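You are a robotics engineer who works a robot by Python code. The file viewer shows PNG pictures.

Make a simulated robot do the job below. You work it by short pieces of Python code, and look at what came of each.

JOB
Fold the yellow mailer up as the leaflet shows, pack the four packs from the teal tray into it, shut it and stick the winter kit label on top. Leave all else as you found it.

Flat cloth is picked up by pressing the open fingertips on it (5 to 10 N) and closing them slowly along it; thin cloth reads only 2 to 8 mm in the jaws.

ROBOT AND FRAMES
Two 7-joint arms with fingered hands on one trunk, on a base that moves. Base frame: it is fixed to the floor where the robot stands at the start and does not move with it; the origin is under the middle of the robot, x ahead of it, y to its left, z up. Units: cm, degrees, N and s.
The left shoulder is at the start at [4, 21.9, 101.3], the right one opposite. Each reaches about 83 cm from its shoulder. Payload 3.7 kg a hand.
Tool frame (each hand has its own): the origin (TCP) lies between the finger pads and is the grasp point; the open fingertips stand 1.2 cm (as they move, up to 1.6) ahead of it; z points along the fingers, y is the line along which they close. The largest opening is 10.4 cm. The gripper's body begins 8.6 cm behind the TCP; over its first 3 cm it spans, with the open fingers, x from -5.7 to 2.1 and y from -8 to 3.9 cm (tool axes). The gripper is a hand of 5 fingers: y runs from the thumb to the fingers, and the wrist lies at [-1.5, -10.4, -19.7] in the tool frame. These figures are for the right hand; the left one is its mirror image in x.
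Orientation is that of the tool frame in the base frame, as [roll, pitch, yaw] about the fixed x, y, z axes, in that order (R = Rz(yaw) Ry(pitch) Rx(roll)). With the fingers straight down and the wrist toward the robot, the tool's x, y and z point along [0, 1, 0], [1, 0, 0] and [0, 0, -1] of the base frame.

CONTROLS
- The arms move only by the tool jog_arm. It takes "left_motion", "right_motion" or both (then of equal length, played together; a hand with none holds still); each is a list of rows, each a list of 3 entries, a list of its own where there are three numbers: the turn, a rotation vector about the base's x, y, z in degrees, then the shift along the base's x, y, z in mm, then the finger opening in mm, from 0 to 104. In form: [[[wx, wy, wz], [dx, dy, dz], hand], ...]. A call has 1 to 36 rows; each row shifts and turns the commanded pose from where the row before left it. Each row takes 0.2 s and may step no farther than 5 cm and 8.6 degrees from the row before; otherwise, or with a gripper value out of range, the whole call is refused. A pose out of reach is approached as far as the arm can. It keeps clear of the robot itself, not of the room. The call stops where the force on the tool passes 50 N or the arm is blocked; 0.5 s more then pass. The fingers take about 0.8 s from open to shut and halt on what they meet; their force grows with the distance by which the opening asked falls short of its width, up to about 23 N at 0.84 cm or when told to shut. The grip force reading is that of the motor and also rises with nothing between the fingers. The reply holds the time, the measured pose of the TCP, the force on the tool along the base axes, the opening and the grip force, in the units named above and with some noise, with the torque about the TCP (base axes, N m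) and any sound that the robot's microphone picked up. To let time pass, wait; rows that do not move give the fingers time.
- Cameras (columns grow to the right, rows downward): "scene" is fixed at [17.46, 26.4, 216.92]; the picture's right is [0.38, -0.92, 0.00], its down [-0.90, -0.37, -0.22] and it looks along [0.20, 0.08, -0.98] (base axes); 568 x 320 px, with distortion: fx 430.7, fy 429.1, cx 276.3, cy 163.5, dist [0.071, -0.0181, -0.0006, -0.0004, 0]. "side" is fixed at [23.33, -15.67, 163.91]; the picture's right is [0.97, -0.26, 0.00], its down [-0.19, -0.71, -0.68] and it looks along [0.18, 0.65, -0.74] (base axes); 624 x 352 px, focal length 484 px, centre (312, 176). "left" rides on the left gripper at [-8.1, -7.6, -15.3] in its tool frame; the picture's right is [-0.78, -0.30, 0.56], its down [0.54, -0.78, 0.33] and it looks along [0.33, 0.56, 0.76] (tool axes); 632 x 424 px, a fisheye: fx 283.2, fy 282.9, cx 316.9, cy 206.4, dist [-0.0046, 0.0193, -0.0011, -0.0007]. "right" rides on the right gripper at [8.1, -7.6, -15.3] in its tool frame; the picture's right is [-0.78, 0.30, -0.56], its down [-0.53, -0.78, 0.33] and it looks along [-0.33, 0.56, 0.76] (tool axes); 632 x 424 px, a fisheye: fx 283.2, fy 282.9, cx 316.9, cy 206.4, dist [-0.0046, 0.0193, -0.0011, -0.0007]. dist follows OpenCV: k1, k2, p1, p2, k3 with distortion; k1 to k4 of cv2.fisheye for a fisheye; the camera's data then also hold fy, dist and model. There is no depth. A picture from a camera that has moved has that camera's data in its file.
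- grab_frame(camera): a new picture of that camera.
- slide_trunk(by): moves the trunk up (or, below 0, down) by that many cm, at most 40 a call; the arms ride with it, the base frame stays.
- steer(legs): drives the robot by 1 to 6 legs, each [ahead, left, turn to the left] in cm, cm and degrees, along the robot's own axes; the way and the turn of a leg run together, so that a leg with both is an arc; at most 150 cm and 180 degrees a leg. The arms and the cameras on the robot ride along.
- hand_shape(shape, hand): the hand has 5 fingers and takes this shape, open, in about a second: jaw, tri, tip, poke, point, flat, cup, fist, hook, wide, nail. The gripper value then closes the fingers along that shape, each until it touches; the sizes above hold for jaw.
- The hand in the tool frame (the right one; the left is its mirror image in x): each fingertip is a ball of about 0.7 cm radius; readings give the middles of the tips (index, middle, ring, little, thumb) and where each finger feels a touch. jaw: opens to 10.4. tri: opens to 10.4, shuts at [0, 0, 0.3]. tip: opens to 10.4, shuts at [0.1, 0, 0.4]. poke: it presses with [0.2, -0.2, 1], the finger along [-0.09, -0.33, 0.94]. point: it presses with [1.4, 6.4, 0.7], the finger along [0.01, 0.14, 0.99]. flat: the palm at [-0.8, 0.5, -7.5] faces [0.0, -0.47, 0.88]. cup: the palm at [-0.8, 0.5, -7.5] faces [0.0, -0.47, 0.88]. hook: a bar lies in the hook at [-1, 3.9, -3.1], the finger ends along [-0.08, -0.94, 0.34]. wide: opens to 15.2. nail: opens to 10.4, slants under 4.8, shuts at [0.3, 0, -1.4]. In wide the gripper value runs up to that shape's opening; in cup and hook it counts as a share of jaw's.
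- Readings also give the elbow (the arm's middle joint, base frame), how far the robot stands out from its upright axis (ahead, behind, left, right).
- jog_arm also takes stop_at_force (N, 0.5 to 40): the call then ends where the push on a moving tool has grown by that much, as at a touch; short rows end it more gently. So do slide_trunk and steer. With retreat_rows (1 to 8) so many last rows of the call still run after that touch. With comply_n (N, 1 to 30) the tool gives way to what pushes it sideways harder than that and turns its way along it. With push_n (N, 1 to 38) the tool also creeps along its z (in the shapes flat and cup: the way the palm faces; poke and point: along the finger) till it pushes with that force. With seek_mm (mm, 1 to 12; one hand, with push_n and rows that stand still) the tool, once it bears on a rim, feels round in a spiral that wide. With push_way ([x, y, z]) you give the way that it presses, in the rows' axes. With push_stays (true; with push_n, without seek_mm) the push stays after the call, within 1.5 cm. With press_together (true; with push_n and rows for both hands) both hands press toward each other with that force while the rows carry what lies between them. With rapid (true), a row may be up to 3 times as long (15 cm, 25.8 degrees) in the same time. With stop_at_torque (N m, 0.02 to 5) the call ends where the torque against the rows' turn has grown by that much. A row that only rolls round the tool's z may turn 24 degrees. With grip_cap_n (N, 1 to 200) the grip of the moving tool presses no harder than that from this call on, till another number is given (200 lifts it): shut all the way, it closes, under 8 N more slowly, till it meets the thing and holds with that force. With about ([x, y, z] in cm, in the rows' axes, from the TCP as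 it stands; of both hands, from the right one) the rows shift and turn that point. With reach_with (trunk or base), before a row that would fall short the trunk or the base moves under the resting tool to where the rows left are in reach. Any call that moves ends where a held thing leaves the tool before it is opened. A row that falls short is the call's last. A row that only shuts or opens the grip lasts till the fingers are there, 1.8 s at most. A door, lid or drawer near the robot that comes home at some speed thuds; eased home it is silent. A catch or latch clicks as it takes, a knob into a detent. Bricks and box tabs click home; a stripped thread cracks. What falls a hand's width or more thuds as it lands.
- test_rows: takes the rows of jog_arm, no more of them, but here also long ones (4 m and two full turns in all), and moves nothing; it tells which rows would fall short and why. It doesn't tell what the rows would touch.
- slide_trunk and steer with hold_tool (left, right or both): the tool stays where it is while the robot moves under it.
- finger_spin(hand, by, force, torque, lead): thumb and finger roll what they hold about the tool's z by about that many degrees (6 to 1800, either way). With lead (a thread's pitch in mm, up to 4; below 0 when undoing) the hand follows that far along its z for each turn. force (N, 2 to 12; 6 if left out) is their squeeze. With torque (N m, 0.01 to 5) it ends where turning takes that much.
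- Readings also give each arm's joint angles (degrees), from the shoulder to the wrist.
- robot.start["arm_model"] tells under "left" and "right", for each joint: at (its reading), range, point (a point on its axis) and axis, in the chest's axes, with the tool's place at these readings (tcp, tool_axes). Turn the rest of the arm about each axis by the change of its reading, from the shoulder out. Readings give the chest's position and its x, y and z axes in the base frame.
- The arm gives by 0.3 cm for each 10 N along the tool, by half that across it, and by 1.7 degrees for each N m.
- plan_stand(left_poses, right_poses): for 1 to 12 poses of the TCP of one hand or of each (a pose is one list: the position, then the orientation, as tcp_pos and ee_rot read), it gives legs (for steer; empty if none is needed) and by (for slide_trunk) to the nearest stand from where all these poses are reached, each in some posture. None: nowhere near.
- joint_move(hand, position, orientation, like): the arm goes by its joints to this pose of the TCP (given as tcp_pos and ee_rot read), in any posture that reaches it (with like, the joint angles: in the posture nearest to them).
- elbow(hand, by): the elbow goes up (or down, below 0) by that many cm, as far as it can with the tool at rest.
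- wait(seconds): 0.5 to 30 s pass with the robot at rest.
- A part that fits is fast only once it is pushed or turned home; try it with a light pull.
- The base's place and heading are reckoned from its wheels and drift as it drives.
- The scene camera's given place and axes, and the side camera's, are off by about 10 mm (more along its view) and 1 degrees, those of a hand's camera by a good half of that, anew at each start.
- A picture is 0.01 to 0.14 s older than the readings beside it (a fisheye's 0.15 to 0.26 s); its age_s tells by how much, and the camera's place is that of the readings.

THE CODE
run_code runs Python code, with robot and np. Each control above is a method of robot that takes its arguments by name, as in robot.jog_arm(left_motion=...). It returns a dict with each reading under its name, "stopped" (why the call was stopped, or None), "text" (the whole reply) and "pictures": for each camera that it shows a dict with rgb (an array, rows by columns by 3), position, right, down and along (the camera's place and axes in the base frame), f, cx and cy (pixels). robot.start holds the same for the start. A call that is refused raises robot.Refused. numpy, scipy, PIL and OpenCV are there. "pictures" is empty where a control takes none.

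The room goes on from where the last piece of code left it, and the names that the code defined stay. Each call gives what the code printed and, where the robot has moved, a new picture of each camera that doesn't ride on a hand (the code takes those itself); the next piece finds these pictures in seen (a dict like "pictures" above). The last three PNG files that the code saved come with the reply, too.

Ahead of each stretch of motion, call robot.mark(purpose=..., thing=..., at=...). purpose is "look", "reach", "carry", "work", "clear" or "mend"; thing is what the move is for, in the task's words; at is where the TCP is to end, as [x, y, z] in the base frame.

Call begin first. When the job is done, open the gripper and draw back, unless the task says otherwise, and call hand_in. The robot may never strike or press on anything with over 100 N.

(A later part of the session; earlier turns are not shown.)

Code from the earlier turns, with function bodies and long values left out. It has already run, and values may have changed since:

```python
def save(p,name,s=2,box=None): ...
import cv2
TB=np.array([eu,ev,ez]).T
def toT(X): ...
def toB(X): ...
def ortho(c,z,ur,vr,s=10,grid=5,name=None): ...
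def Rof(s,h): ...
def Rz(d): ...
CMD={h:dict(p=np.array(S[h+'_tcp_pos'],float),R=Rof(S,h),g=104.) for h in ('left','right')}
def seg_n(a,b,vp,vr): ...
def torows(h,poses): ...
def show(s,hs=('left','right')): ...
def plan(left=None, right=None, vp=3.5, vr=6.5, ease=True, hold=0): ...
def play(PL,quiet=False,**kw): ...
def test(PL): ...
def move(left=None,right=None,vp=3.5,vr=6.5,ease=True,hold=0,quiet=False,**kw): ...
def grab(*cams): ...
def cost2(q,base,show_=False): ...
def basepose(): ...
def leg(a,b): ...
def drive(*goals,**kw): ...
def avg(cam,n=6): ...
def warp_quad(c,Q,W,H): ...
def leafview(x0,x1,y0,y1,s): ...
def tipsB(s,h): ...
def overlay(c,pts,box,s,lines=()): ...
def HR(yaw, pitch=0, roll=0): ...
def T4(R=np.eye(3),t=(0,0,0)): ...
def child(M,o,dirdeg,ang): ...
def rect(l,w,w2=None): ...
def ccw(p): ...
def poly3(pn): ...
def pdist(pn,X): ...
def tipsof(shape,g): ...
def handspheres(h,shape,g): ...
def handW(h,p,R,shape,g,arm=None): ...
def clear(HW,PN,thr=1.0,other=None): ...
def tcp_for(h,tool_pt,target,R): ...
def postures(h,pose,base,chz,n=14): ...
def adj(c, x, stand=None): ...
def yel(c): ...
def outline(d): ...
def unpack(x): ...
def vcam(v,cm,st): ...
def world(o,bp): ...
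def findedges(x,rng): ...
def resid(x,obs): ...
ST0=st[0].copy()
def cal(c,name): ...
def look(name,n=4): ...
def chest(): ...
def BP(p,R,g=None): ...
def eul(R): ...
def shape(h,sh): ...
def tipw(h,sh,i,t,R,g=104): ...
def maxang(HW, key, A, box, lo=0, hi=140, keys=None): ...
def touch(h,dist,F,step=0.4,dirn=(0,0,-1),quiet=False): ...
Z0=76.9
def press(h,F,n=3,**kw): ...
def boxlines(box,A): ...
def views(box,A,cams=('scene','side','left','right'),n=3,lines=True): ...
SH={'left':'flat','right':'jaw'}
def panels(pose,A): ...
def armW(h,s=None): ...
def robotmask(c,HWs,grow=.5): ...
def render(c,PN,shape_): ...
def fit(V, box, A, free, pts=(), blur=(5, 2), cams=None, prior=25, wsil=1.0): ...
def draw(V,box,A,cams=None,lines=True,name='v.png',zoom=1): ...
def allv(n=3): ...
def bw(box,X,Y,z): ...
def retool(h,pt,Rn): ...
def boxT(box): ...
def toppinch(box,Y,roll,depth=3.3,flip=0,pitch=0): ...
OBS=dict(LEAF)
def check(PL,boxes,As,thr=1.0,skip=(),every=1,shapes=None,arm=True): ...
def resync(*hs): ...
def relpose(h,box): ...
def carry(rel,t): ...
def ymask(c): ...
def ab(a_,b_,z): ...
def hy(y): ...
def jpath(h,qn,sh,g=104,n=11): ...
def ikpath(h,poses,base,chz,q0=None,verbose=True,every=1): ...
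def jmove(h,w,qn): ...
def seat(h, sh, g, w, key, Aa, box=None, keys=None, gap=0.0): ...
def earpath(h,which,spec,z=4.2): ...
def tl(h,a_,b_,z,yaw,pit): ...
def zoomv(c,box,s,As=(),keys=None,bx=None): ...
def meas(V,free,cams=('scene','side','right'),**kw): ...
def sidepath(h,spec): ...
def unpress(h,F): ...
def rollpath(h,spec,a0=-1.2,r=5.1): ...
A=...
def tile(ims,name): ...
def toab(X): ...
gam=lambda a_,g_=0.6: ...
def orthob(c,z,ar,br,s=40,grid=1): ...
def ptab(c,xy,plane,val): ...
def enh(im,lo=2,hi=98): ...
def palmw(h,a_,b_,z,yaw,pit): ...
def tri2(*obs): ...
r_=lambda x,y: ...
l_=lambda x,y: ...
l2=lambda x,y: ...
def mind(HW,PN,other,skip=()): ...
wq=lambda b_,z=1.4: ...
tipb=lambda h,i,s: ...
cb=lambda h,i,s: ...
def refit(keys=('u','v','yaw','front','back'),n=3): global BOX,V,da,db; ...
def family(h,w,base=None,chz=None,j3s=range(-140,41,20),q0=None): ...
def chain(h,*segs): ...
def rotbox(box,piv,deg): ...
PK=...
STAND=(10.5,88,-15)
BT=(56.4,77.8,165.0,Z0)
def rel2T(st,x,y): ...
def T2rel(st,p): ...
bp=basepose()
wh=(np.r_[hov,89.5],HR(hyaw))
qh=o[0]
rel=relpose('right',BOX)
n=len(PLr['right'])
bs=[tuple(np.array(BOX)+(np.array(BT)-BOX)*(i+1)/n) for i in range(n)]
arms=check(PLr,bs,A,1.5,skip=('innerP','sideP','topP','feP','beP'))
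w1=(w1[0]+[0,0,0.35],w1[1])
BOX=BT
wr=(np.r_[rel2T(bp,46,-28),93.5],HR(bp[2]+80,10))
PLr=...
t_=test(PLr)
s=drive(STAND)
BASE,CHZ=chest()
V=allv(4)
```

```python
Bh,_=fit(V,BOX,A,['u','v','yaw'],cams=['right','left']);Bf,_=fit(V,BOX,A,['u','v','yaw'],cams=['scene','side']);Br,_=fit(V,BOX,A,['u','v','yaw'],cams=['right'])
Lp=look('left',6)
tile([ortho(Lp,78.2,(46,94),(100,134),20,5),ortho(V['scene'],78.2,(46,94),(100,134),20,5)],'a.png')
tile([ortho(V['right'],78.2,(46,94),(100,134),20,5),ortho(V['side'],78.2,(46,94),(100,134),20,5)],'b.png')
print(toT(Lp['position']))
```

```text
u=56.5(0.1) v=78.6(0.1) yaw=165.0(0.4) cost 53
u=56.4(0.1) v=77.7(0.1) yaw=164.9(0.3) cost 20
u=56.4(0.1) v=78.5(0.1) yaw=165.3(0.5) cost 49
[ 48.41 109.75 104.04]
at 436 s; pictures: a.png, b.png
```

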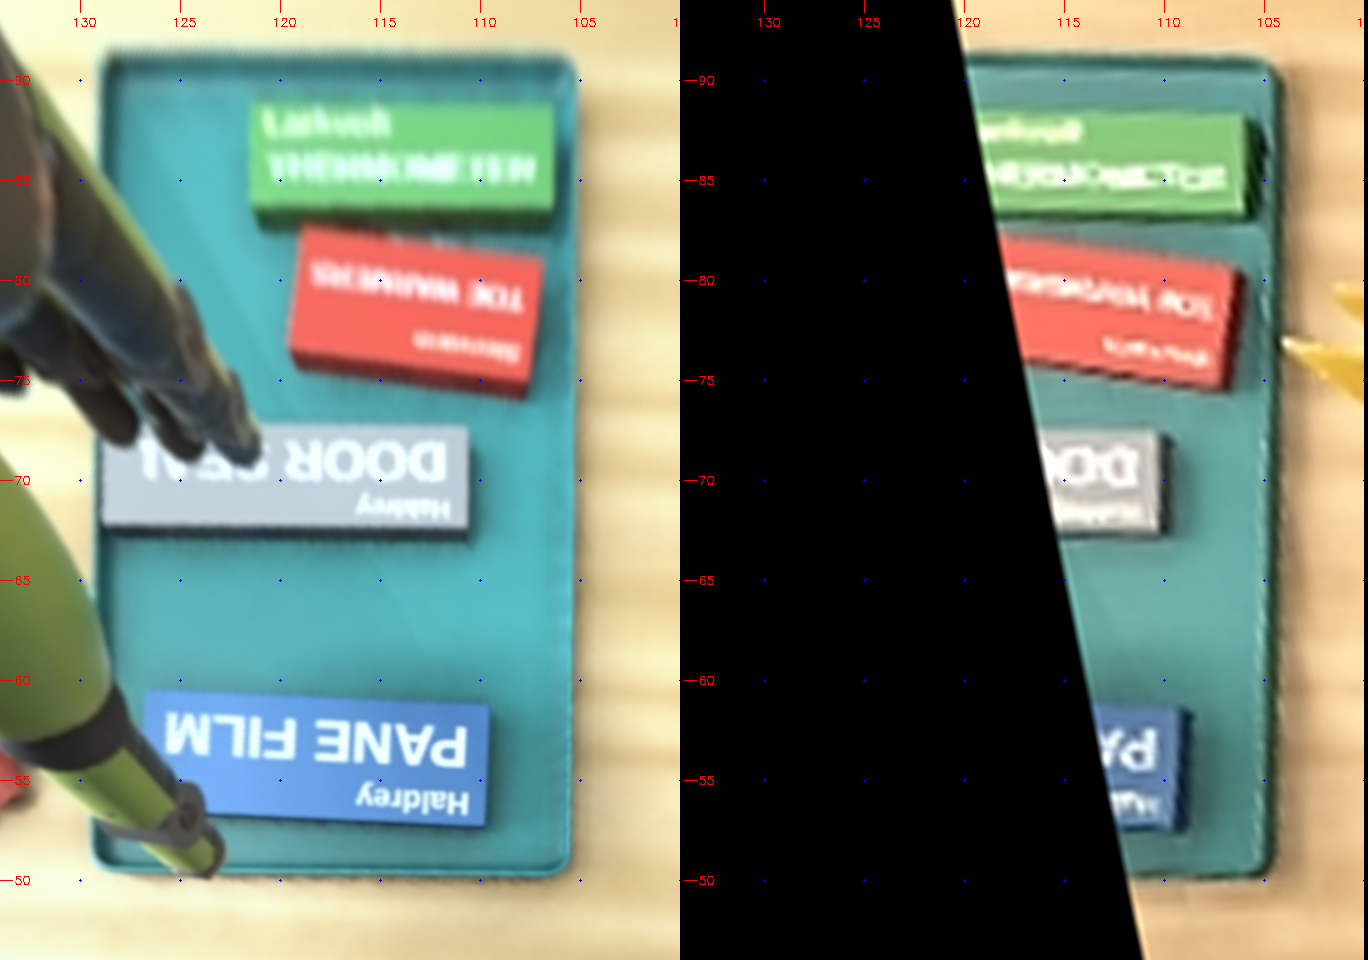

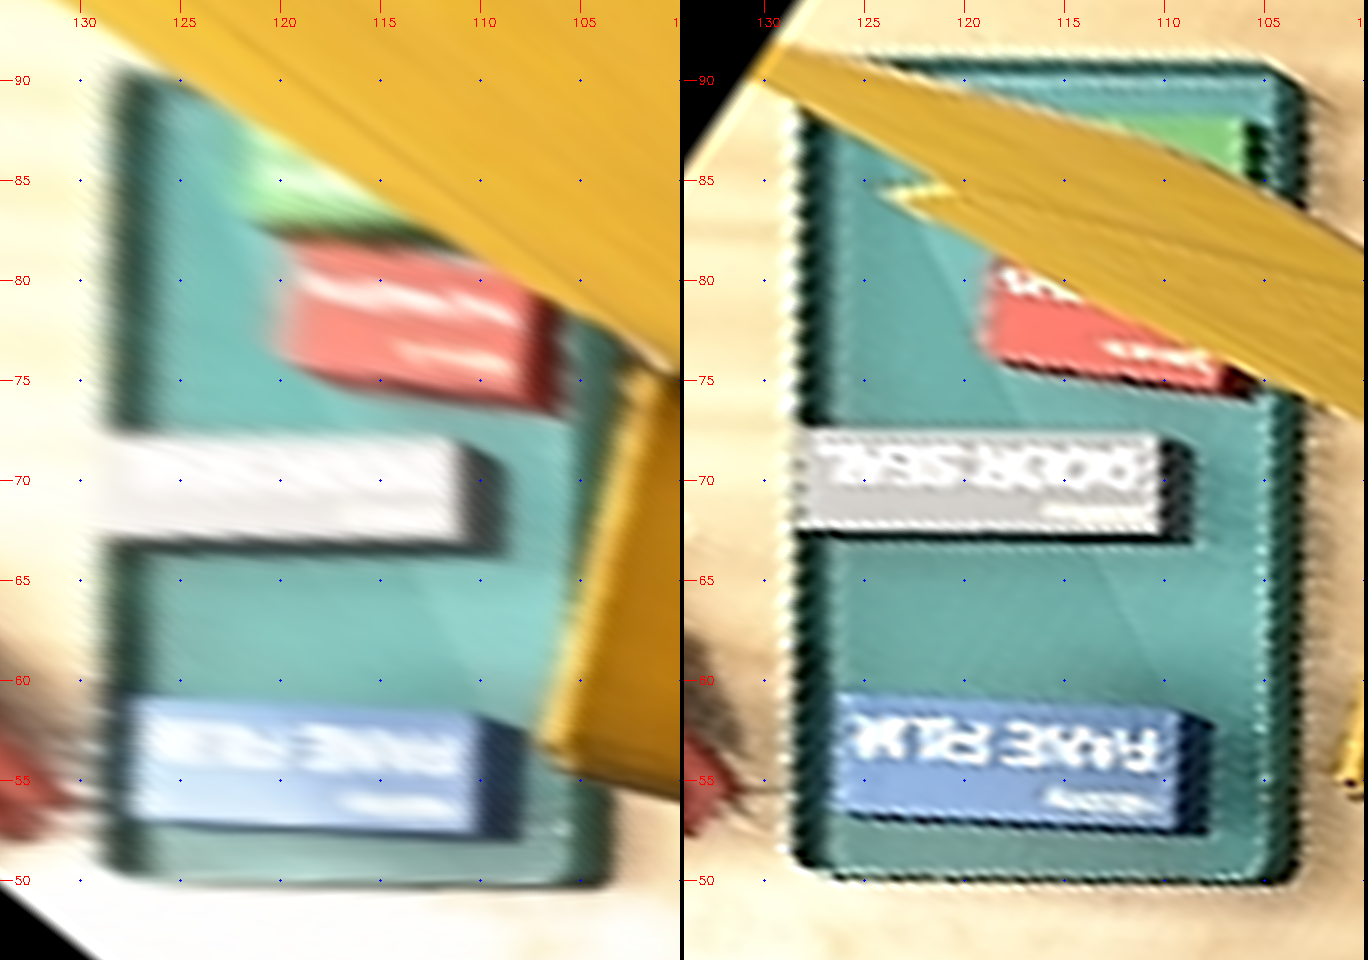

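```python
ST0=ST0+np.array([0.1,0.6,0]);BOX=(56.45,78.35,165.0,Z0);db=ab(0,1,0)-ab(0,0,0);da=ab(1,0,0)-ab(0,0,0)
PK['blue'].update(c=np.array([56.15,118.15]),yaw=-2.7);PK['grey'].update(c=np.array([70.2,119.7]),yaw=0);PK['red'].update(c=np.array([78.95,113.3]),yaw=-7.5);PK['green'].update(c=np.array([86.25,113.85]),yaw=0)
def pickw(k,z,dv=-0.3,du=0.0):
    p=PK[k];return (np.r_[p['c']+Rz(p['yaw'])[:2,:2]@[du,dv],z],HR(p['yaw']))
robot.mark(purpose='reach',thing='blue pack in the teal tray',at=toB(pickw('blue',78.4)[0]).tolist())
s=move(left=[BP(*pickw('blue',82),74),BP(*pickw('blue',79.1),72)],vp=3.5,quiet=True)
s=touch('left',1.4,3,step=0.35);print(s['left_fingertips'])
Lv=look('left',2);save(Lv,'a.png',2)
```

```text
t 438.3 stopped stopped in row 3 (left hand): the force on the tool changed by as much as was asked; the commanded pose now lies on the row's line, as far along as the tool got
left T [ 56.31 117.81  78.56] err [ 0.17 -0.04  0.86] rot err [-0.  -0.3  0.2] F [ 0.47 -0.16 -0.5 ] w 7.32 ff 0.1 q [-17.  27.  20. 118.  26. -70.   9.]
  | left joints allow a turn about the tool's z of: [210.0, -230.0]
  | stopped in row 3 (left hand): the force on the tool changed by as much as was asked; the commanded pose now lies on the row's line, as far along as the tool got
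[[-0.6, 4.23, 0.38], [1.08, 4.23, 0.41], [2.67, 4.46, -0.01], [4.3, 4.5, -1.34], [-0.01, -4.44, 0.29]]
at 438 s; pictures: scene, side, a.png
```

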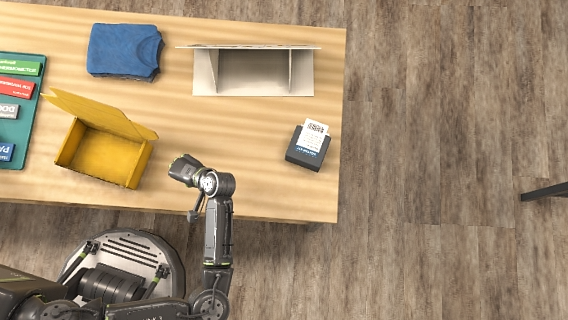

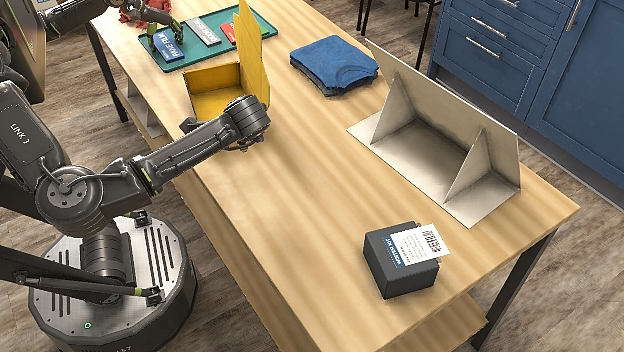

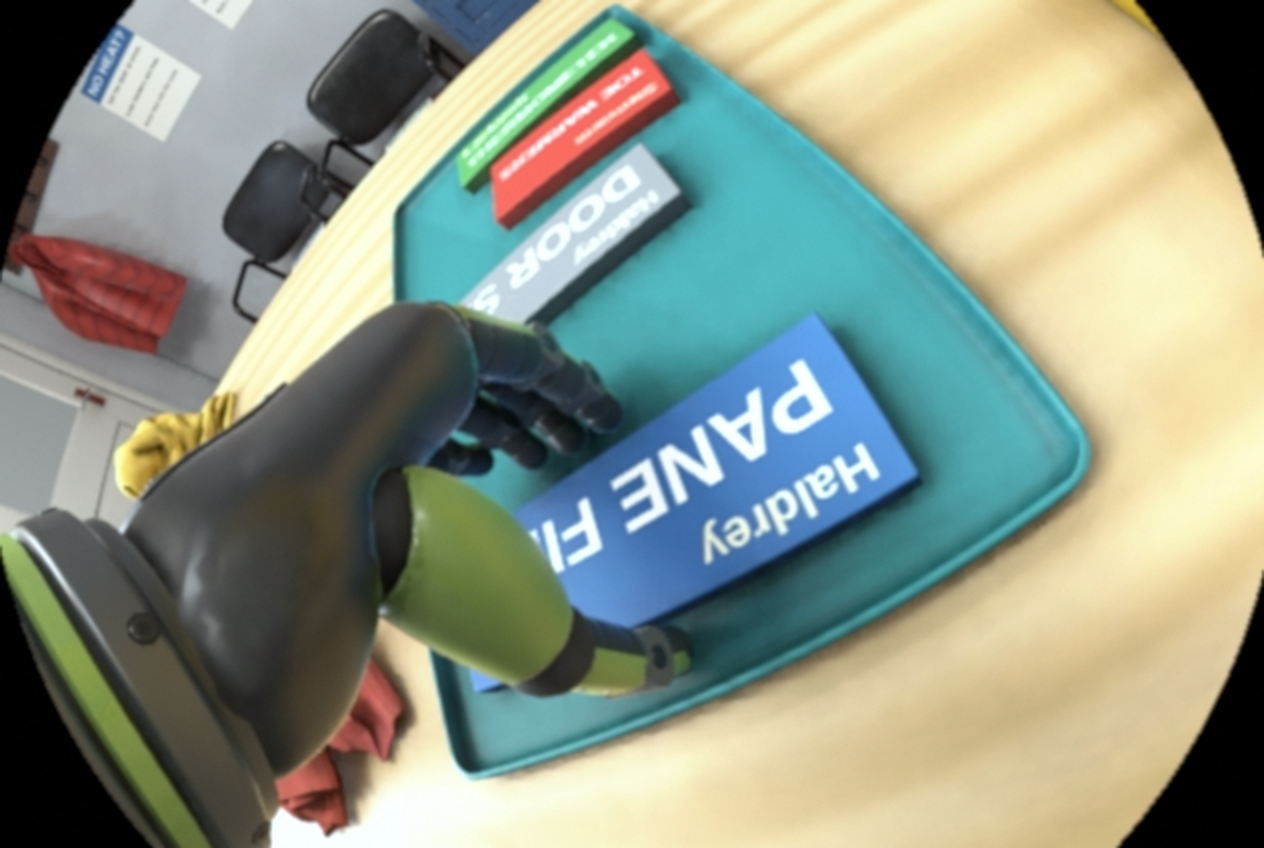

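```python
c=CMD['left'];p0=toT(c['p']);R0_=TB.T@c['R']
PL={'left':[BP(p0-[0.1,0,0.28],R0_,62),BP(p0-[0.1,0,0.28],R0_,0),BP(p0-[0.1,0,0.28],R0_,0)]}
s=play(PL,grip_cap_n=12);print(s['left_fingertips'])
if s['left_gripper_width']>5:
    robot.mark(purpose='carry',thing='blue pack',at=toB(ab(-0.4,0,1.5)).tolist())
    s=move(left=[BP(p0+[0,0,3.5],R0_,0)],vp=1.5)
    print(robot.wait(seconds=0.5)['left_mean force']) if False else None
    Lv=look('left',2);save(Lv,'a.png',2)
```

```text
t 439.4 stopped None
left T [ 56.22 117.78  78.56] err [ 0.01 -0.03  0.28] rot err [-0.  -0.3  0.1] F [0. 0. 4.] w 5.71 ff 0.0 q [-17.  26.  20. 118.  26. -70.   9.]
  | left_mean force: [-0.42, 0.0, 4.95]
  | left_touch: [[-0.79, 3.12, 0.93], [0.77, 3.01, 1.0], [2.68, 2.65, -0.02], -, [-0.17, -4.04, 0.82]]
  | right_mean force: [0.05, 0.04, -0.08]
  | left joints allow a turn about the tool's z of: [210.0, -240.0]
[[-0.68, 3.21, 0.42], [1.09, 3.22, 0.47], [2.71, 3.04, 0.01], [4.27, 2.7, -1.19], [-0.04, -4.19, 0.29]]
t 440.4 stopped None
left T [ 56.36 117.75  82.14] err [ 0.05 -0.06  0.08] rot err [-0.  -0.3  0.2] F [-0.6   0.42 -1.5 ] w 5.26 ff 12.2 q [-16.  29.  22. 122.  28. -76.  11.]
  | left_touch: [[-0.55, 2.61, 0.43], [1.16, 2.65, 0.41], [2.72, 2.65, 0.02], -, [-0.06, -3.41, 0.3]]
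  | left joints allow a turn about the tool's z of: [210.0, -240.0]
at 440 s; pictures: scene, side, a.png
```

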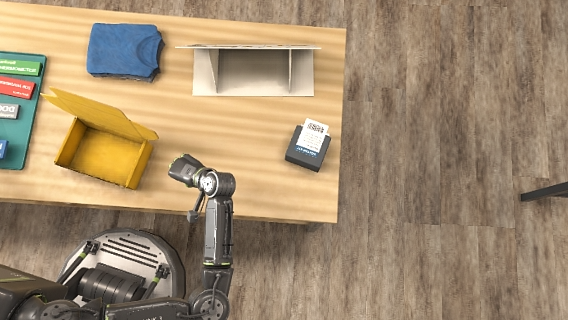

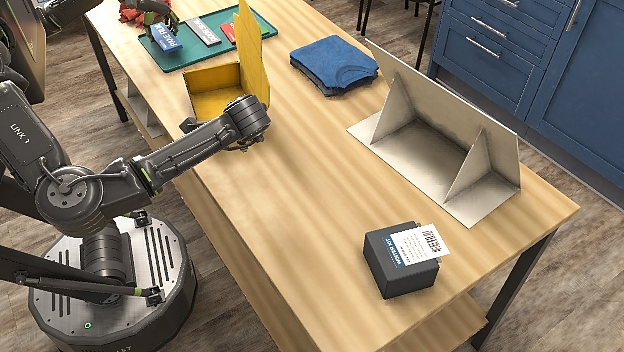

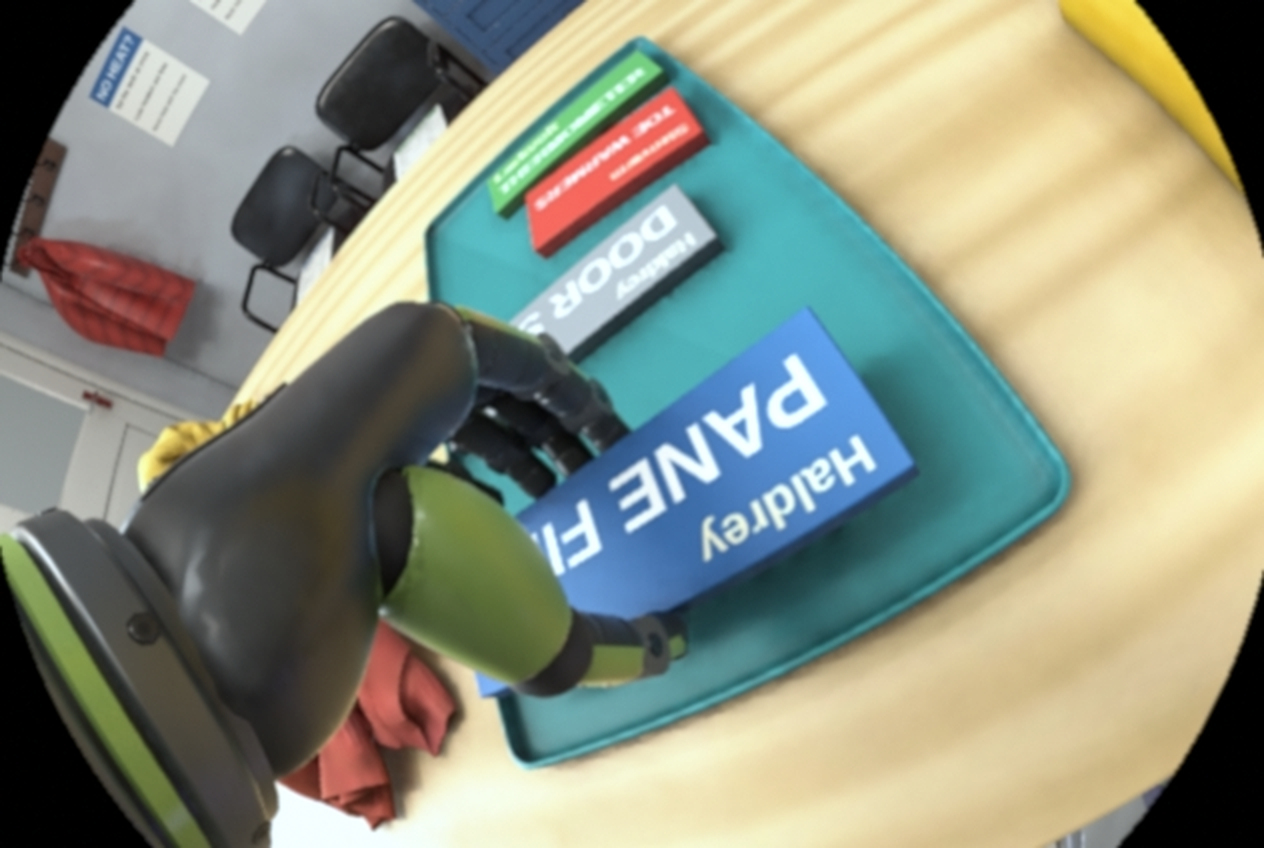

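```python
def packpts(k,p,R,off):
    q=PK[k];xs=np.linspace(-q['L']/2,q['L']/2,13)+off[0];G=[[x,off[1]+y,1.28-z] for x in xs for y in(-q['W']/2,0,q['W']/2) for z in(0,q['H'])]
    X=np.array(G)@R.T+p;return X,np.zeros(len(X)),np.array([k]*len(X))
def carrypath(k,off,zp,via,a0=-0.3):
    Rb=HR(hy(0));at=lambda b_,z:ab(a0-off[1],b_-off[0],z)
    return via+[(at(21.5,11.3),Rb),(at(5,11.5),Rb),(at(0.4,9.6),Rb),(at(0,6),Rb),(at(0,zp+0.7),Rb)]
def checkcarry(PL,k,off,thr=0.8):
    PN={**panels(BOX,A),**OBS}
    for i,(p,R,g) in enumerate(PL['left']):
        o=clear(packpts(k,toT(p),TB.T@R,off),PN,thr)+clear(handW('left',toT(p),TB.T@R,'jaw',PK[k]['W']*10),PN,thr,armW('right'))
        if o: print(i,o)
off=(0.3,-0.4);c=CMD['left'];p0=toT(c['p'])
W_=carrypath('blue',off,1.5,[(np.array([56,113,86.0]),HR(-6))])
PL=plan(left=[BP(*w,0) for w in W_],vp=4.0);checkcarry(PL,'blue',off);t_=test(PL);print(len(PL['left']),t_)
if t_.startswith('every'):
    s=play(PL);print(toab(s['left_tcp_pos']))
    if not s['stopped']:
        s=touch('left',1.2,2.5,step=0.4);print(toab(s['left_tcp_pos']))
    V=allv(2);draw(V,BOX,A,lines=False)
```

```text
13 ['blue~base 0.7']
14 every row is in reach
left fingertips at the last pose, as now bent (base frame): [[31.1, 91.7, 78.7], [31.0, 93.4, 78.7], [30.9, 95.0, 79.1], [30.4, 96.6, 80.3], [24.1, 91.8, 78.8]]
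t 444.3 stopped None
left T [56.29 78.08 79.24] err [-0.18  0.04  0.14] rot err [-0.2 -0.1  0. ] F [ 0.25 -0.51  0.1 ] w 5.18 ff 11.8 q [ 27.  11. -51. 100.  -1. -85.  52.]
  | left_touch: [[-0.58, 2.58, 0.45], [1.07, 2.64, 0.4], [2.81, 2.57, 0.04], -, [-0.02, -3.48, 0.33]]
  | left joints allow a turn about the tool's z of: [210.0, -50.0]
[-0.09 -0.31  2.34]
t 445.5 stopped stopped in row 3 (left hand): the force on the tool changed by as much as was asked; the commanded pose now lies on the row's line, as far along as the tool got
left T [56.26 78.03 78.45] err [-0.21 -0.    0.55] rot err [-0.2 -0.2  0. ] F [ 0.09 -0.35  1.1 ] w 5.18 ff 12.4 q [ 27.  11. -52.  99.  -1. -84.  52.]
  | left_touch: [[-0.73, 2.63, 0.53], [1.03, 2.57, 0.43], [2.72, 2.55, -0.03], -, [0.08, -3.34, 0.33]]
  | left joints allow a turn about the tool's z of: [180.0, -50.0]
  | stopped in row 3 (left hand): the force on the tool changed by as much as was asked; the commanded pose now lies on the row's line, as far along as the tool got
[-0.1  -0.35  1.55]
at 446 s; pictures: scene, side, v.png
```

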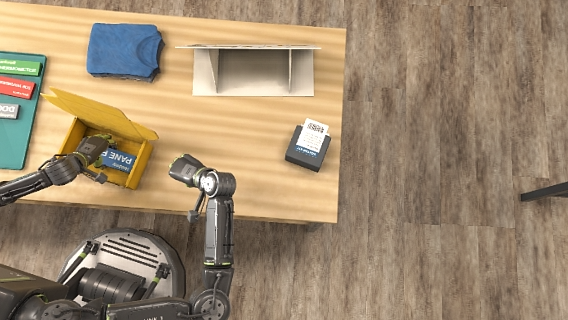

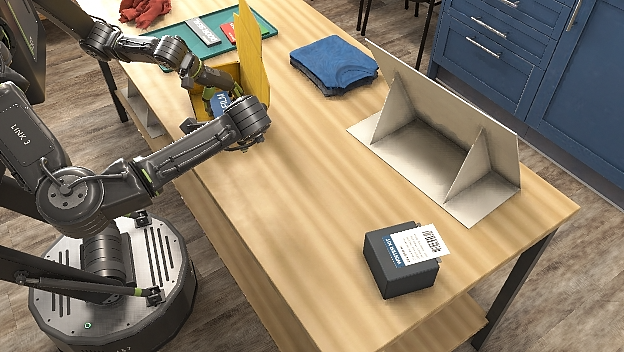

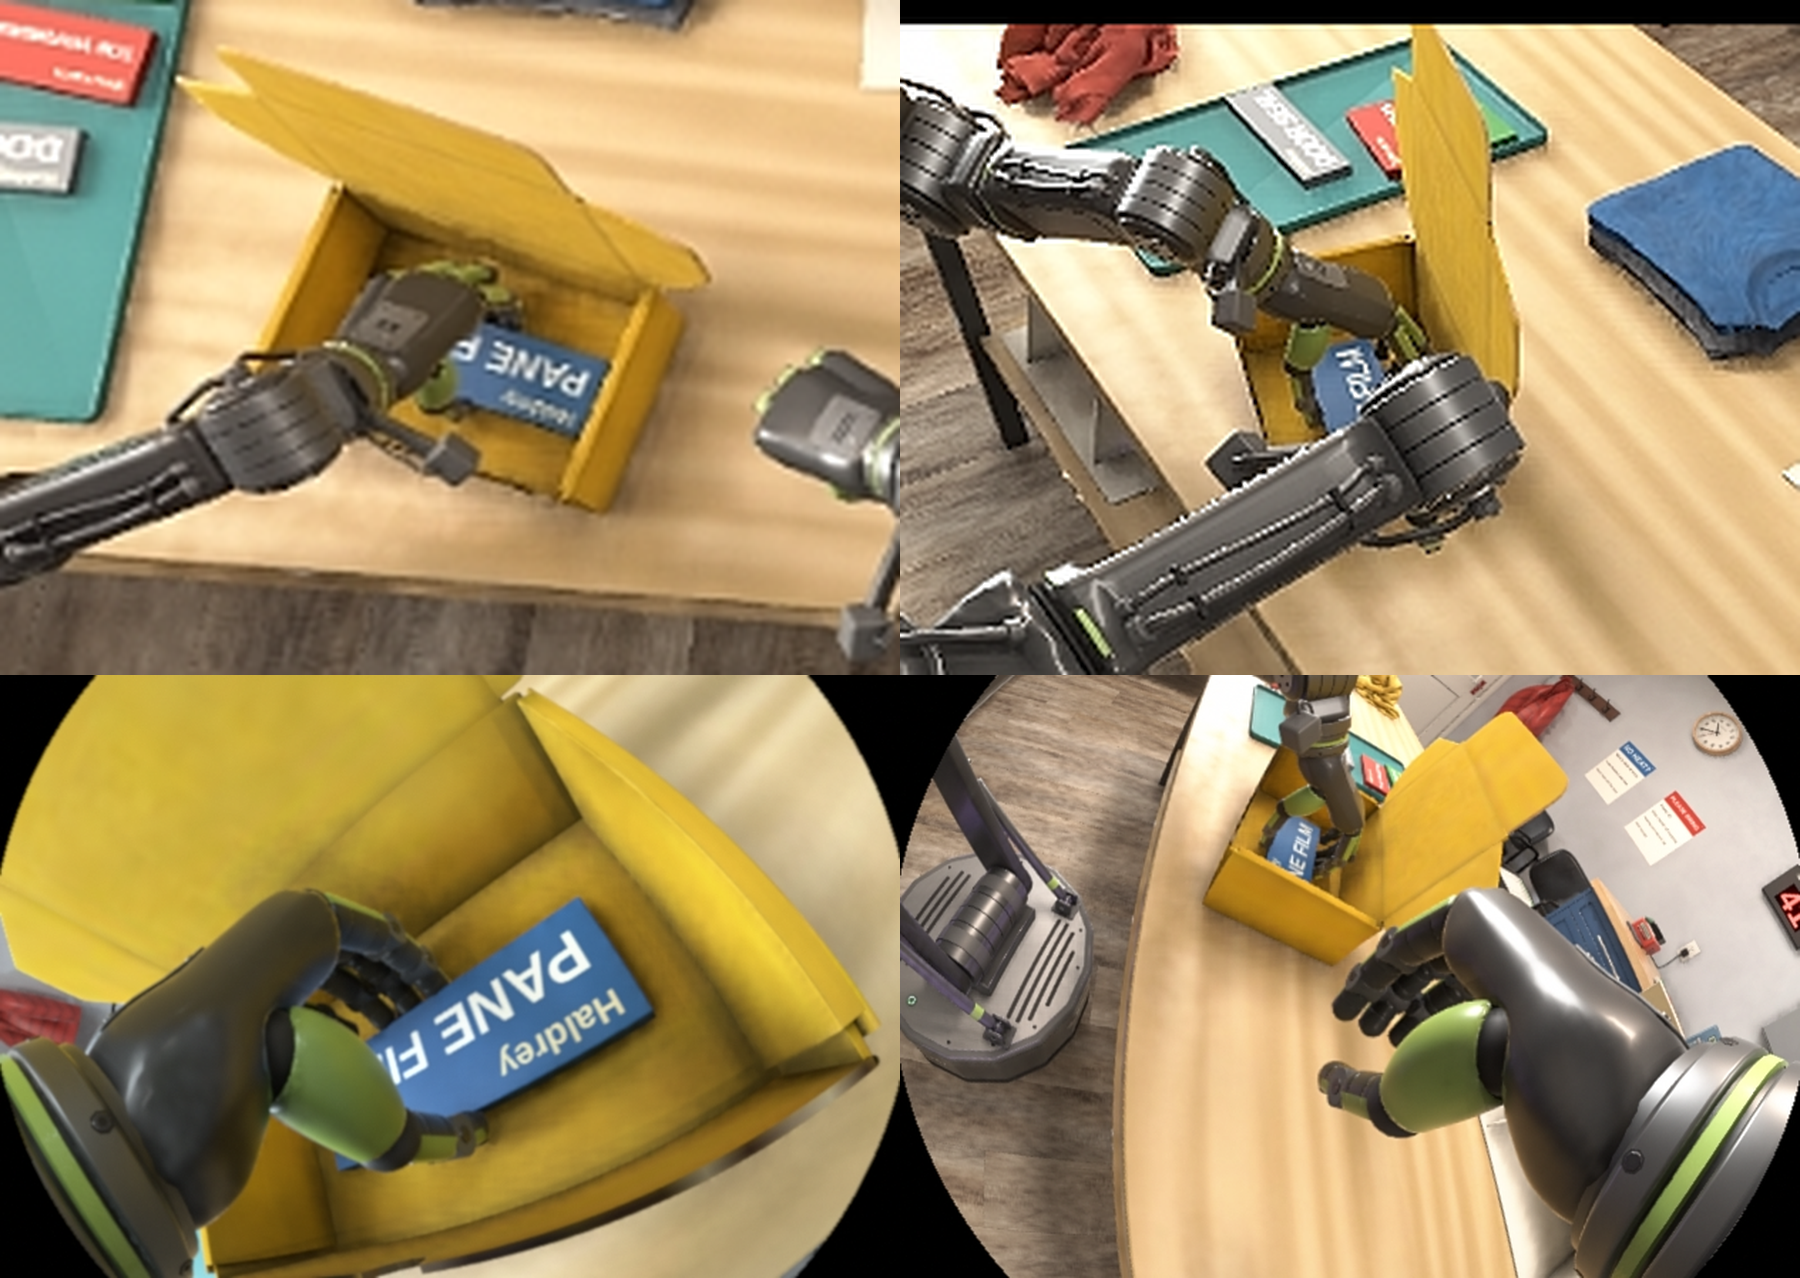

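```python
def topick(k,grel,gopen,dv=-0.3,du=0.0,via=None):
    c=CMD['left'];q=toab(c['p']);Rb=HR(hy(0));R0_=TB.T@c['R']
    pre=[BP(toT(c['p']),R0_,grel),BP(toT(c['p'])+[0,0,0.3],R0_,grel)]
    hv=pickw(k,84,dv,du);via=via or []
    W_=[(ab(q[0],q[1],8.0),Rb,grel),(ab(q[0]-.2,q[1]+3,10.6),Rb,grel),(ab(q[0]-.2,21,11),Rb,gopen)]+via+[(*hv,gopen),(*pickw(k,80.2,dv,du),gopen)]
    c0=dict(c);c.update(p=pre[-1][0],R=pre[-1][1],g=grel)
    PL=chain('left',(W_,dict(vp=4.2)));c.update(c0)
    return {'left':pre+PL['left']}
def grasp(k,gopen,dv=-0.3,du=0.0,z=78.42):
    w=pickw(k,z,dv,du);PL={'left':[BP(*pickw(k,79.1,dv,du),gopen),BP(*w,gopen),BP(*w,0),BP(*w,0),BP(*w,0)]}
    s=play(PL,grip_cap_n=12);print(s['left_fingertips']);return s
PL=topick('grey',72,63,du=0.25);check({'left':PL['left'][2:]},BOX,A,0.8,arm=False);t_=test(PL);print(len(PL['left']),t_)
if t_.startswith('every'):
    robot.mark(purpose='clear',thing='blue pack',at=toB(ab(0,2,10.6)).tolist())
    s=play({'left':PL['left'][:5]},quiet=True);print(s['stopped'])
    robot.mark(purpose='reach',thing='grey pack in the teal tray',at=toB(pickw('grey',78.4)[0]).tolist())
    s=play({'left':PL['left'][5:]});resync('left')
    Lv=look('left',2);tile([zoomv(Lv,(100,0,560,424),2),ortho(Lv,78.3,(60,94),(100,134),24,5)],'a.png')
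```

```text
14 left ['middle3~tray 0.5']
17 every row is in reach
left fingertips at the last pose, as now bent (base frame): [[31.1, 136.2, 79.8], [30.6, 137.8, 79.8], [30.0, 139.4, 80.2], [29.2, 140.7, 81.4], [24.3, 134.6, 79.9]]
None
t 451.1 stopped None
left T [ 70.49 119.46  80.26] err [0.04 0.06 0.06] rot err [-0.  0.  0.] F [ 0.25 -0.19 -0.2 ] w 6.21 ff 0.1 q [ 12.  51. -11.  90.  37. -59.  26.]
  | left joints allow a turn about the tool's z of: [100.0, -140.0]
at 451 s; pictures: scene, side, a.png
```

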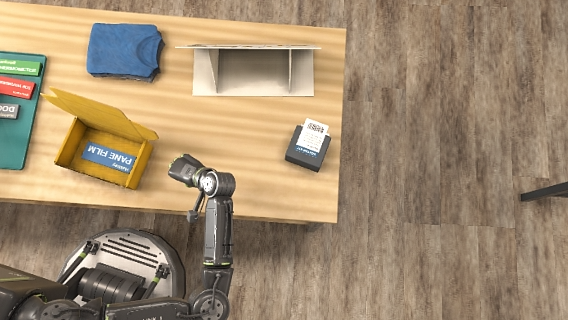

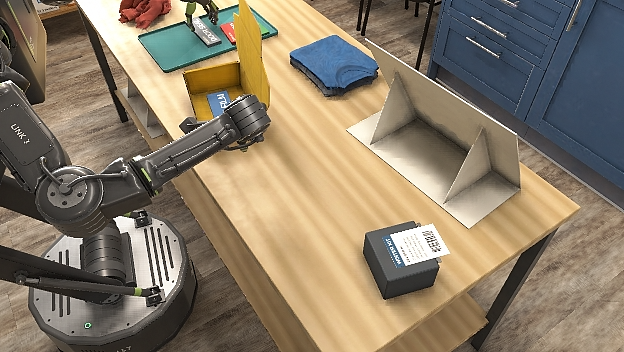

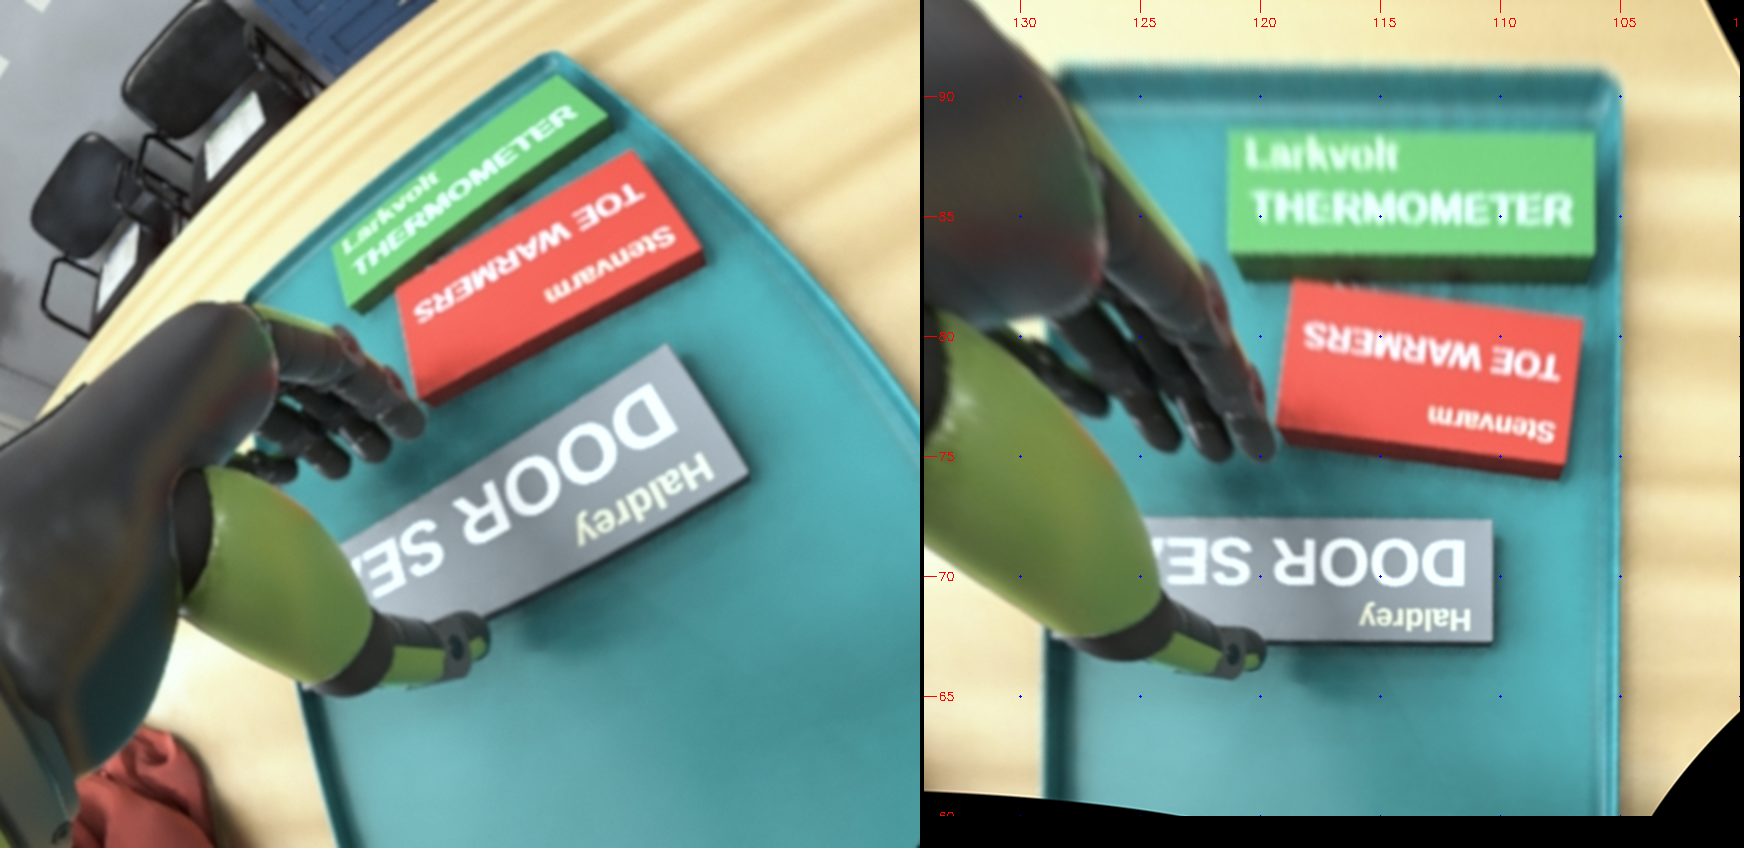

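```python
PK['grey']['c']=np.array([69.85,119.45]);PK['green']['c']=np.array([86.0,113.7]);PK['red']['c']=np.array([78.6,113.0])
s=grasp('grey',63,du=0.1)
p0=toT(CMD['left']['p']);R0_=TB.T@CMD['left']['R']
robot.mark(purpose='carry',thing='grey pack',at=toB(ab(-0.4,0,2.7)).tolist())
s=move(left=[BP(p0+[0,-0.3,3.0],R0_,0)],vp=1.6);print(s['left_fingertips'])
Lv=look('left',2);tile([zoomv(Lv,(100,0,560,424),2),ortho(Lv,81.4,(60,80),(104,134),30,5)],'a.png')
```

```text
t 452.9 stopped None
left T [ 70.03 119.12  78.56] err [ 0.08 -0.03  0.14] rot err [-0.1 -0.  -0.1] F [ 0.25 -0.82  3.8 ] w 4.78 ff 4.6 q [ 11.  50. -11.  89.  35. -57.  26.]
  | left_mean force: [-0.68, 0.0, 4.25]
  | left_touch: [[-0.93, 2.98, 1.16], [0.98, 2.3, 0.7], [2.67, 2.14, 0.06], -, [-0.18, -3.42, 0.73]]
  | right_mean force: [-0.11, -0.2, 0.24]
  | left joints allow a turn about the tool's z of: [100.0, -140.0]
[[-0.63, 2.82, 0.37], [1.11, 2.78, 0.38], [2.69, 2.71, 0.02], [4.3, 4.27, -1.26], [0.03, -3.49, 0.28]]
t 453.8 stopped None
left T [ 69.95 118.83  81.36] err [ 0.   -0.02 -0.06] rot err [-0.  0.  0.] F [ 0.82 -0.39 -0.7 ] w 4.4 ff 11.8 q [ 12.  51. -10.  93.  36. -62.  27.]
  | left_touch: [[-0.64, 2.21, 0.41], [1.12, 2.25, 0.39], [2.71, 2.2, 0.0], -, [-0.05, -2.73, 0.27]]
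  | left joints allow a turn about the tool's z of: [110.0, -150.0]
[[-0.67, 2.72, 0.38], [1.11, 2.78, 0.38], [2.76, 2.74, 0.01], [4.3, 4.27, -1.26], [-0.09, -3.3, 0.31]]
at 454 s; pictures: scene, side, a.png
```

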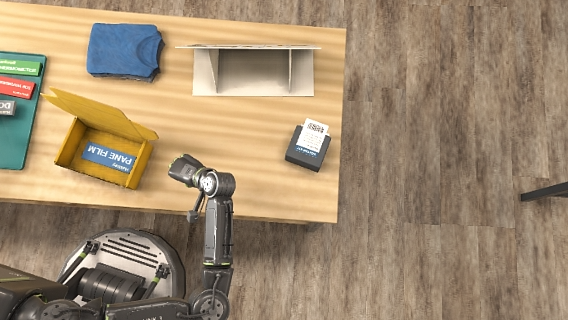

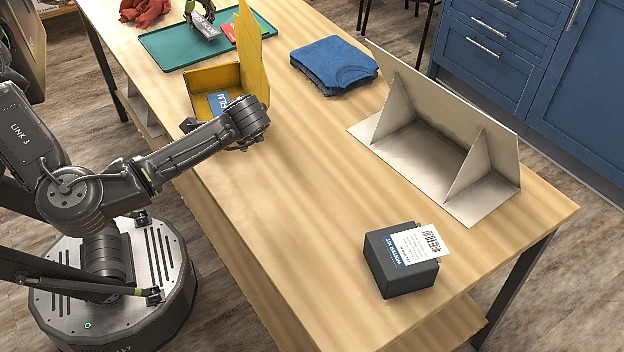

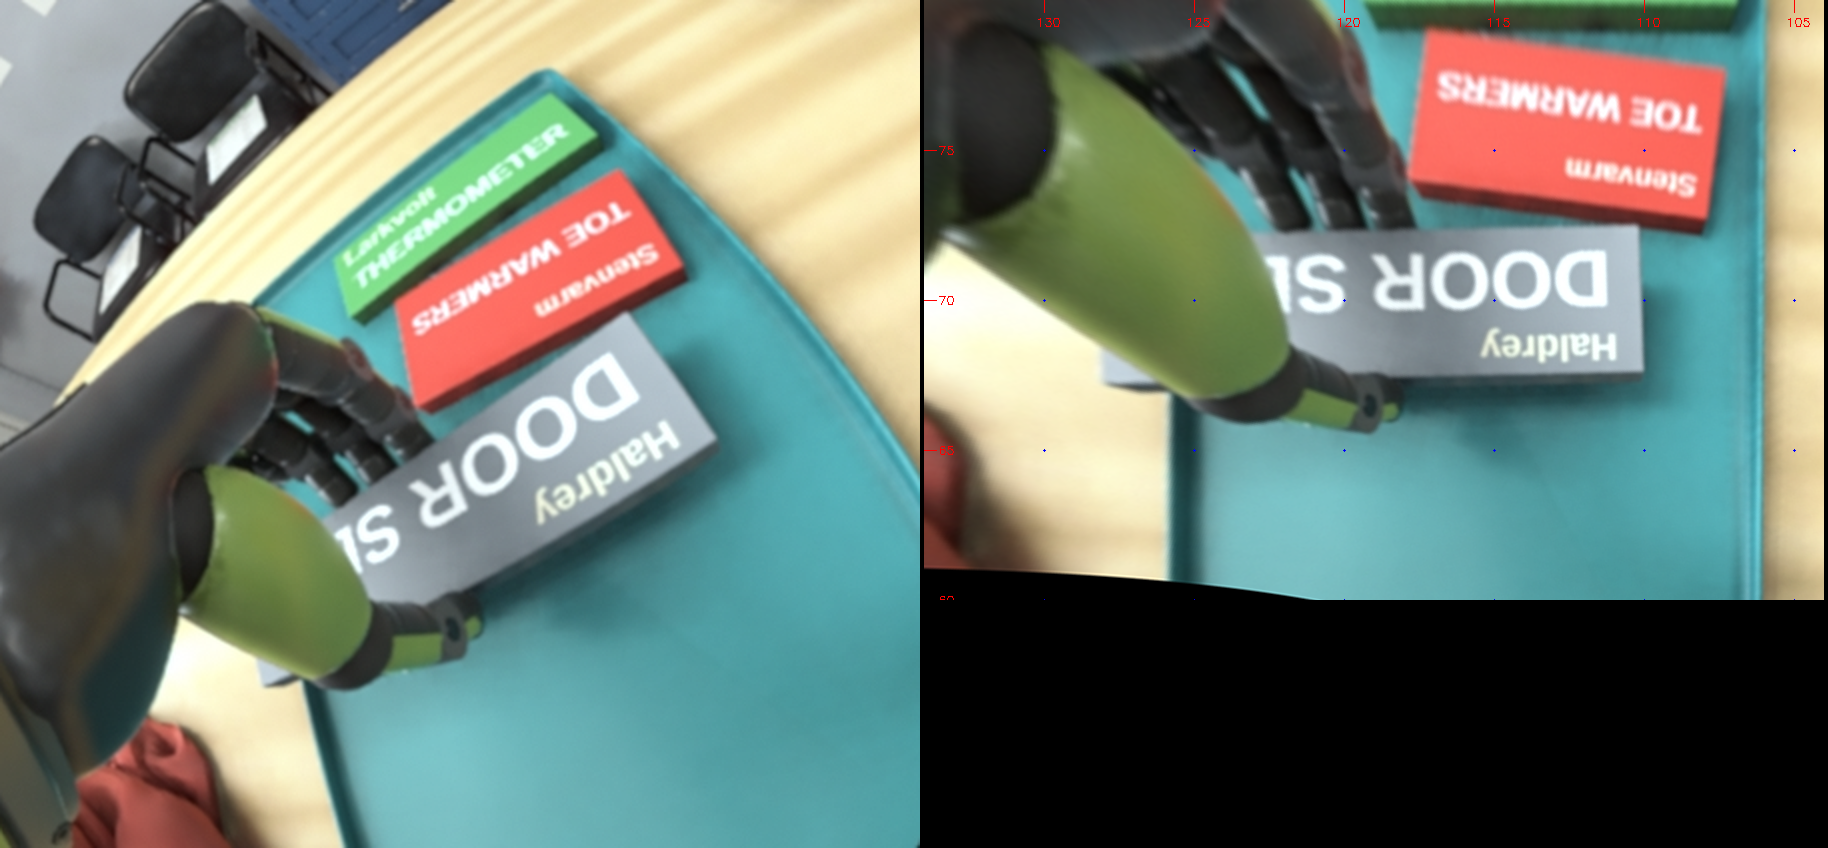

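```python
off=(0.27,-0.25)
W_=carrypath('grey',off,2.65,[(np.array([66,113,85.5]),HR(-5))],a0=-0.4)
PL=plan(left=[BP(*w,0) for w in W_],vp=4.2);checkcarry(PL,'grey',off);t_=test(PL);print(len(PL['left']),t_)
if t_.startswith('every'):
    s=play(PL);print(toab(s['left_tcp_pos']))
    if not s['stopped']:
        s=touch('left',1.2,2.5,step=0.4);print(toab(s['left_tcp_pos']))
    Lv=look('left',2);save(Lv,'a.png',1.6)
```

```text
14 every row is in reach
left fingertips at the last pose, as now bent (base frame): [[30.7, 91.6, 79.8], [30.5, 93.3, 79.8], [30.4, 95.0, 80.2], [31.9, 96.6, 81.4], [24.6, 91.7, 79.9]]
t 457.8 stopped None
left T [56.26 78.3  80.14] err [ 0.02  0.17 -0.11] rot err [-0.   0.1 -0.2] F [ 0.16  0.47 -0.2 ] w 4.38 ff 12.2 q [ 28.  11. -51. 102.  -0. -87.  51.]
  | left_touch: [[-0.52, 2.19, 0.35], [1.09, 2.23, 0.43], [2.74, 2.19, 0.07], -, [0.1, -2.67, 0.28]]
  | left joints allow a turn about the tool's z of: [210.0, -60.0]
[-0.17 -0.1   3.24]
t 459.0 stopped stopped in row 3 (left hand): the force on the tool changed by as much as was asked; the commanded pose now lies on the row's line, as far along as the tool got
left T [56.29 78.11 79.7 ] err [ 0.05 -0.02  0.65] rot err [-0.   0.1 -0.2] F [ 0.07  0.51 -0.5 ] w 4.42 ff 12.1 q [ 27.  11. -51. 101.  -0. -86.  51.]
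  | left_touch: [[-0.47, 2.18, 0.4], [1.13, 2.18, 0.33], [2.72, 2.15, 0.0], -, [0.04, -2.8, 0.32]]
  | left joints allow a turn about the tool's z of: [210.0, -50.0]
  | stopped in row 3 (left hand): the force on the tool changed by as much as was asked; the commanded pose now lies on the row's line, as far along as the tool got
[-0.1  -0.27  2.8 ]
at 459 s; pictures: scene, side, a.png
```

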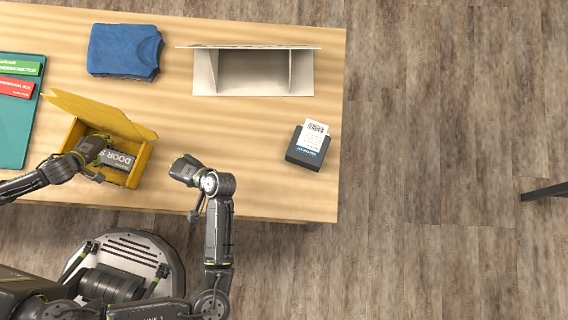

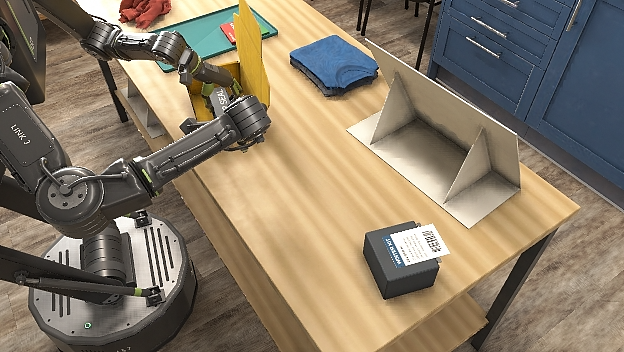

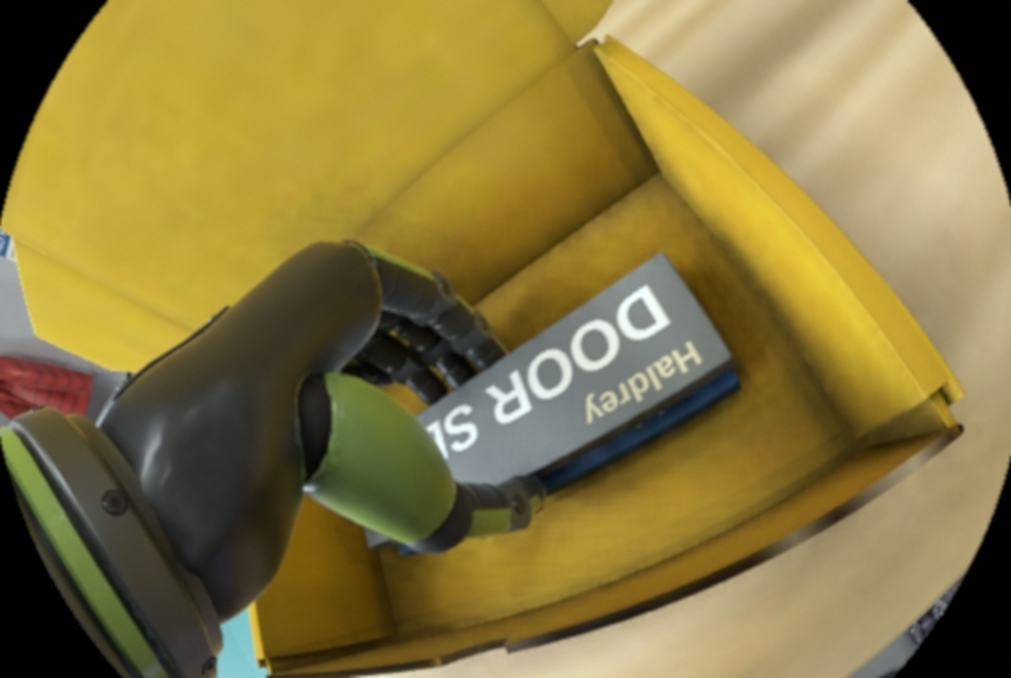

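```python
PL=topick('red',62,73,dv=-2.6,du=-0.35,via=[(np.array([67,108,87.0]),HR(-10),73)]);check({'left':PL['left'][2:]},BOX,A,0.8,arm=False);t_=test(PL);print(len(PL['left']),t_)
if t_.startswith('every'):
    robot.mark(purpose='clear',thing='grey pack',at=toB(ab(0,2,10.6)).tolist())
    s=play({'left':PL['left'][:5]},quiet=True);print(s['stopped'])
    robot.mark(purpose='reach',thing='red pack in the teal tray',at=toB(pickw('red',78.4,-2.6)[0]).tolist())
    s=play({'left':PL['left'][5:]});resync('left')
    tips=np.array([toT(np.array(s['left_tcp_pos'])+Rof(s,'left')@t) for t in s['left_fingertips']]);print(tips.round(2))
    Lv=look('left',3);im=ortho(Lv,78.35,(70,94),(100,126),36,5)
    for t in tips: cv2.circle(im,(int((126-t[1])*36),int((94-t[0])*36)),26,(255,255,0),1)
    tile([zoomv(Lv,(100,0,560,424),2),im],'a.png')
```

```text
13 left ['middle3~tray 0.5']
16 every row is in reach
left fingertips at the last pose, as now bent (base frame): [[40.6, 129.7, 79.8], [40.3, 131.3, 79.9], [40.0, 132.9, 80.2], [41.2, 134.7, 81.4], [34.7, 129.0, 79.9]]
None
t 464.5 stopped None
left T [ 77.69 110.55  80.09] err [-0.23  0.08 -0.11] rot err [-0.1 -0.  -0. ] F [-0.61 -0.85  0.8 ] w 7.28 ff 0.0 q [ 33.  37. -22.  73.  33. -60.  15.]
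  | left joints allow a turn about the tool's z of: [60.0, -100.0]
[[ 81.85 109.41  79.69]
 [ 82.18 111.06  79.75]
 [ 82.36 112.73  80.16]
 [ 82.56 114.23  81.36]
 [ 73.36 111.14  79.76]]
at 465 s; pictures: scene, side, a.png
```

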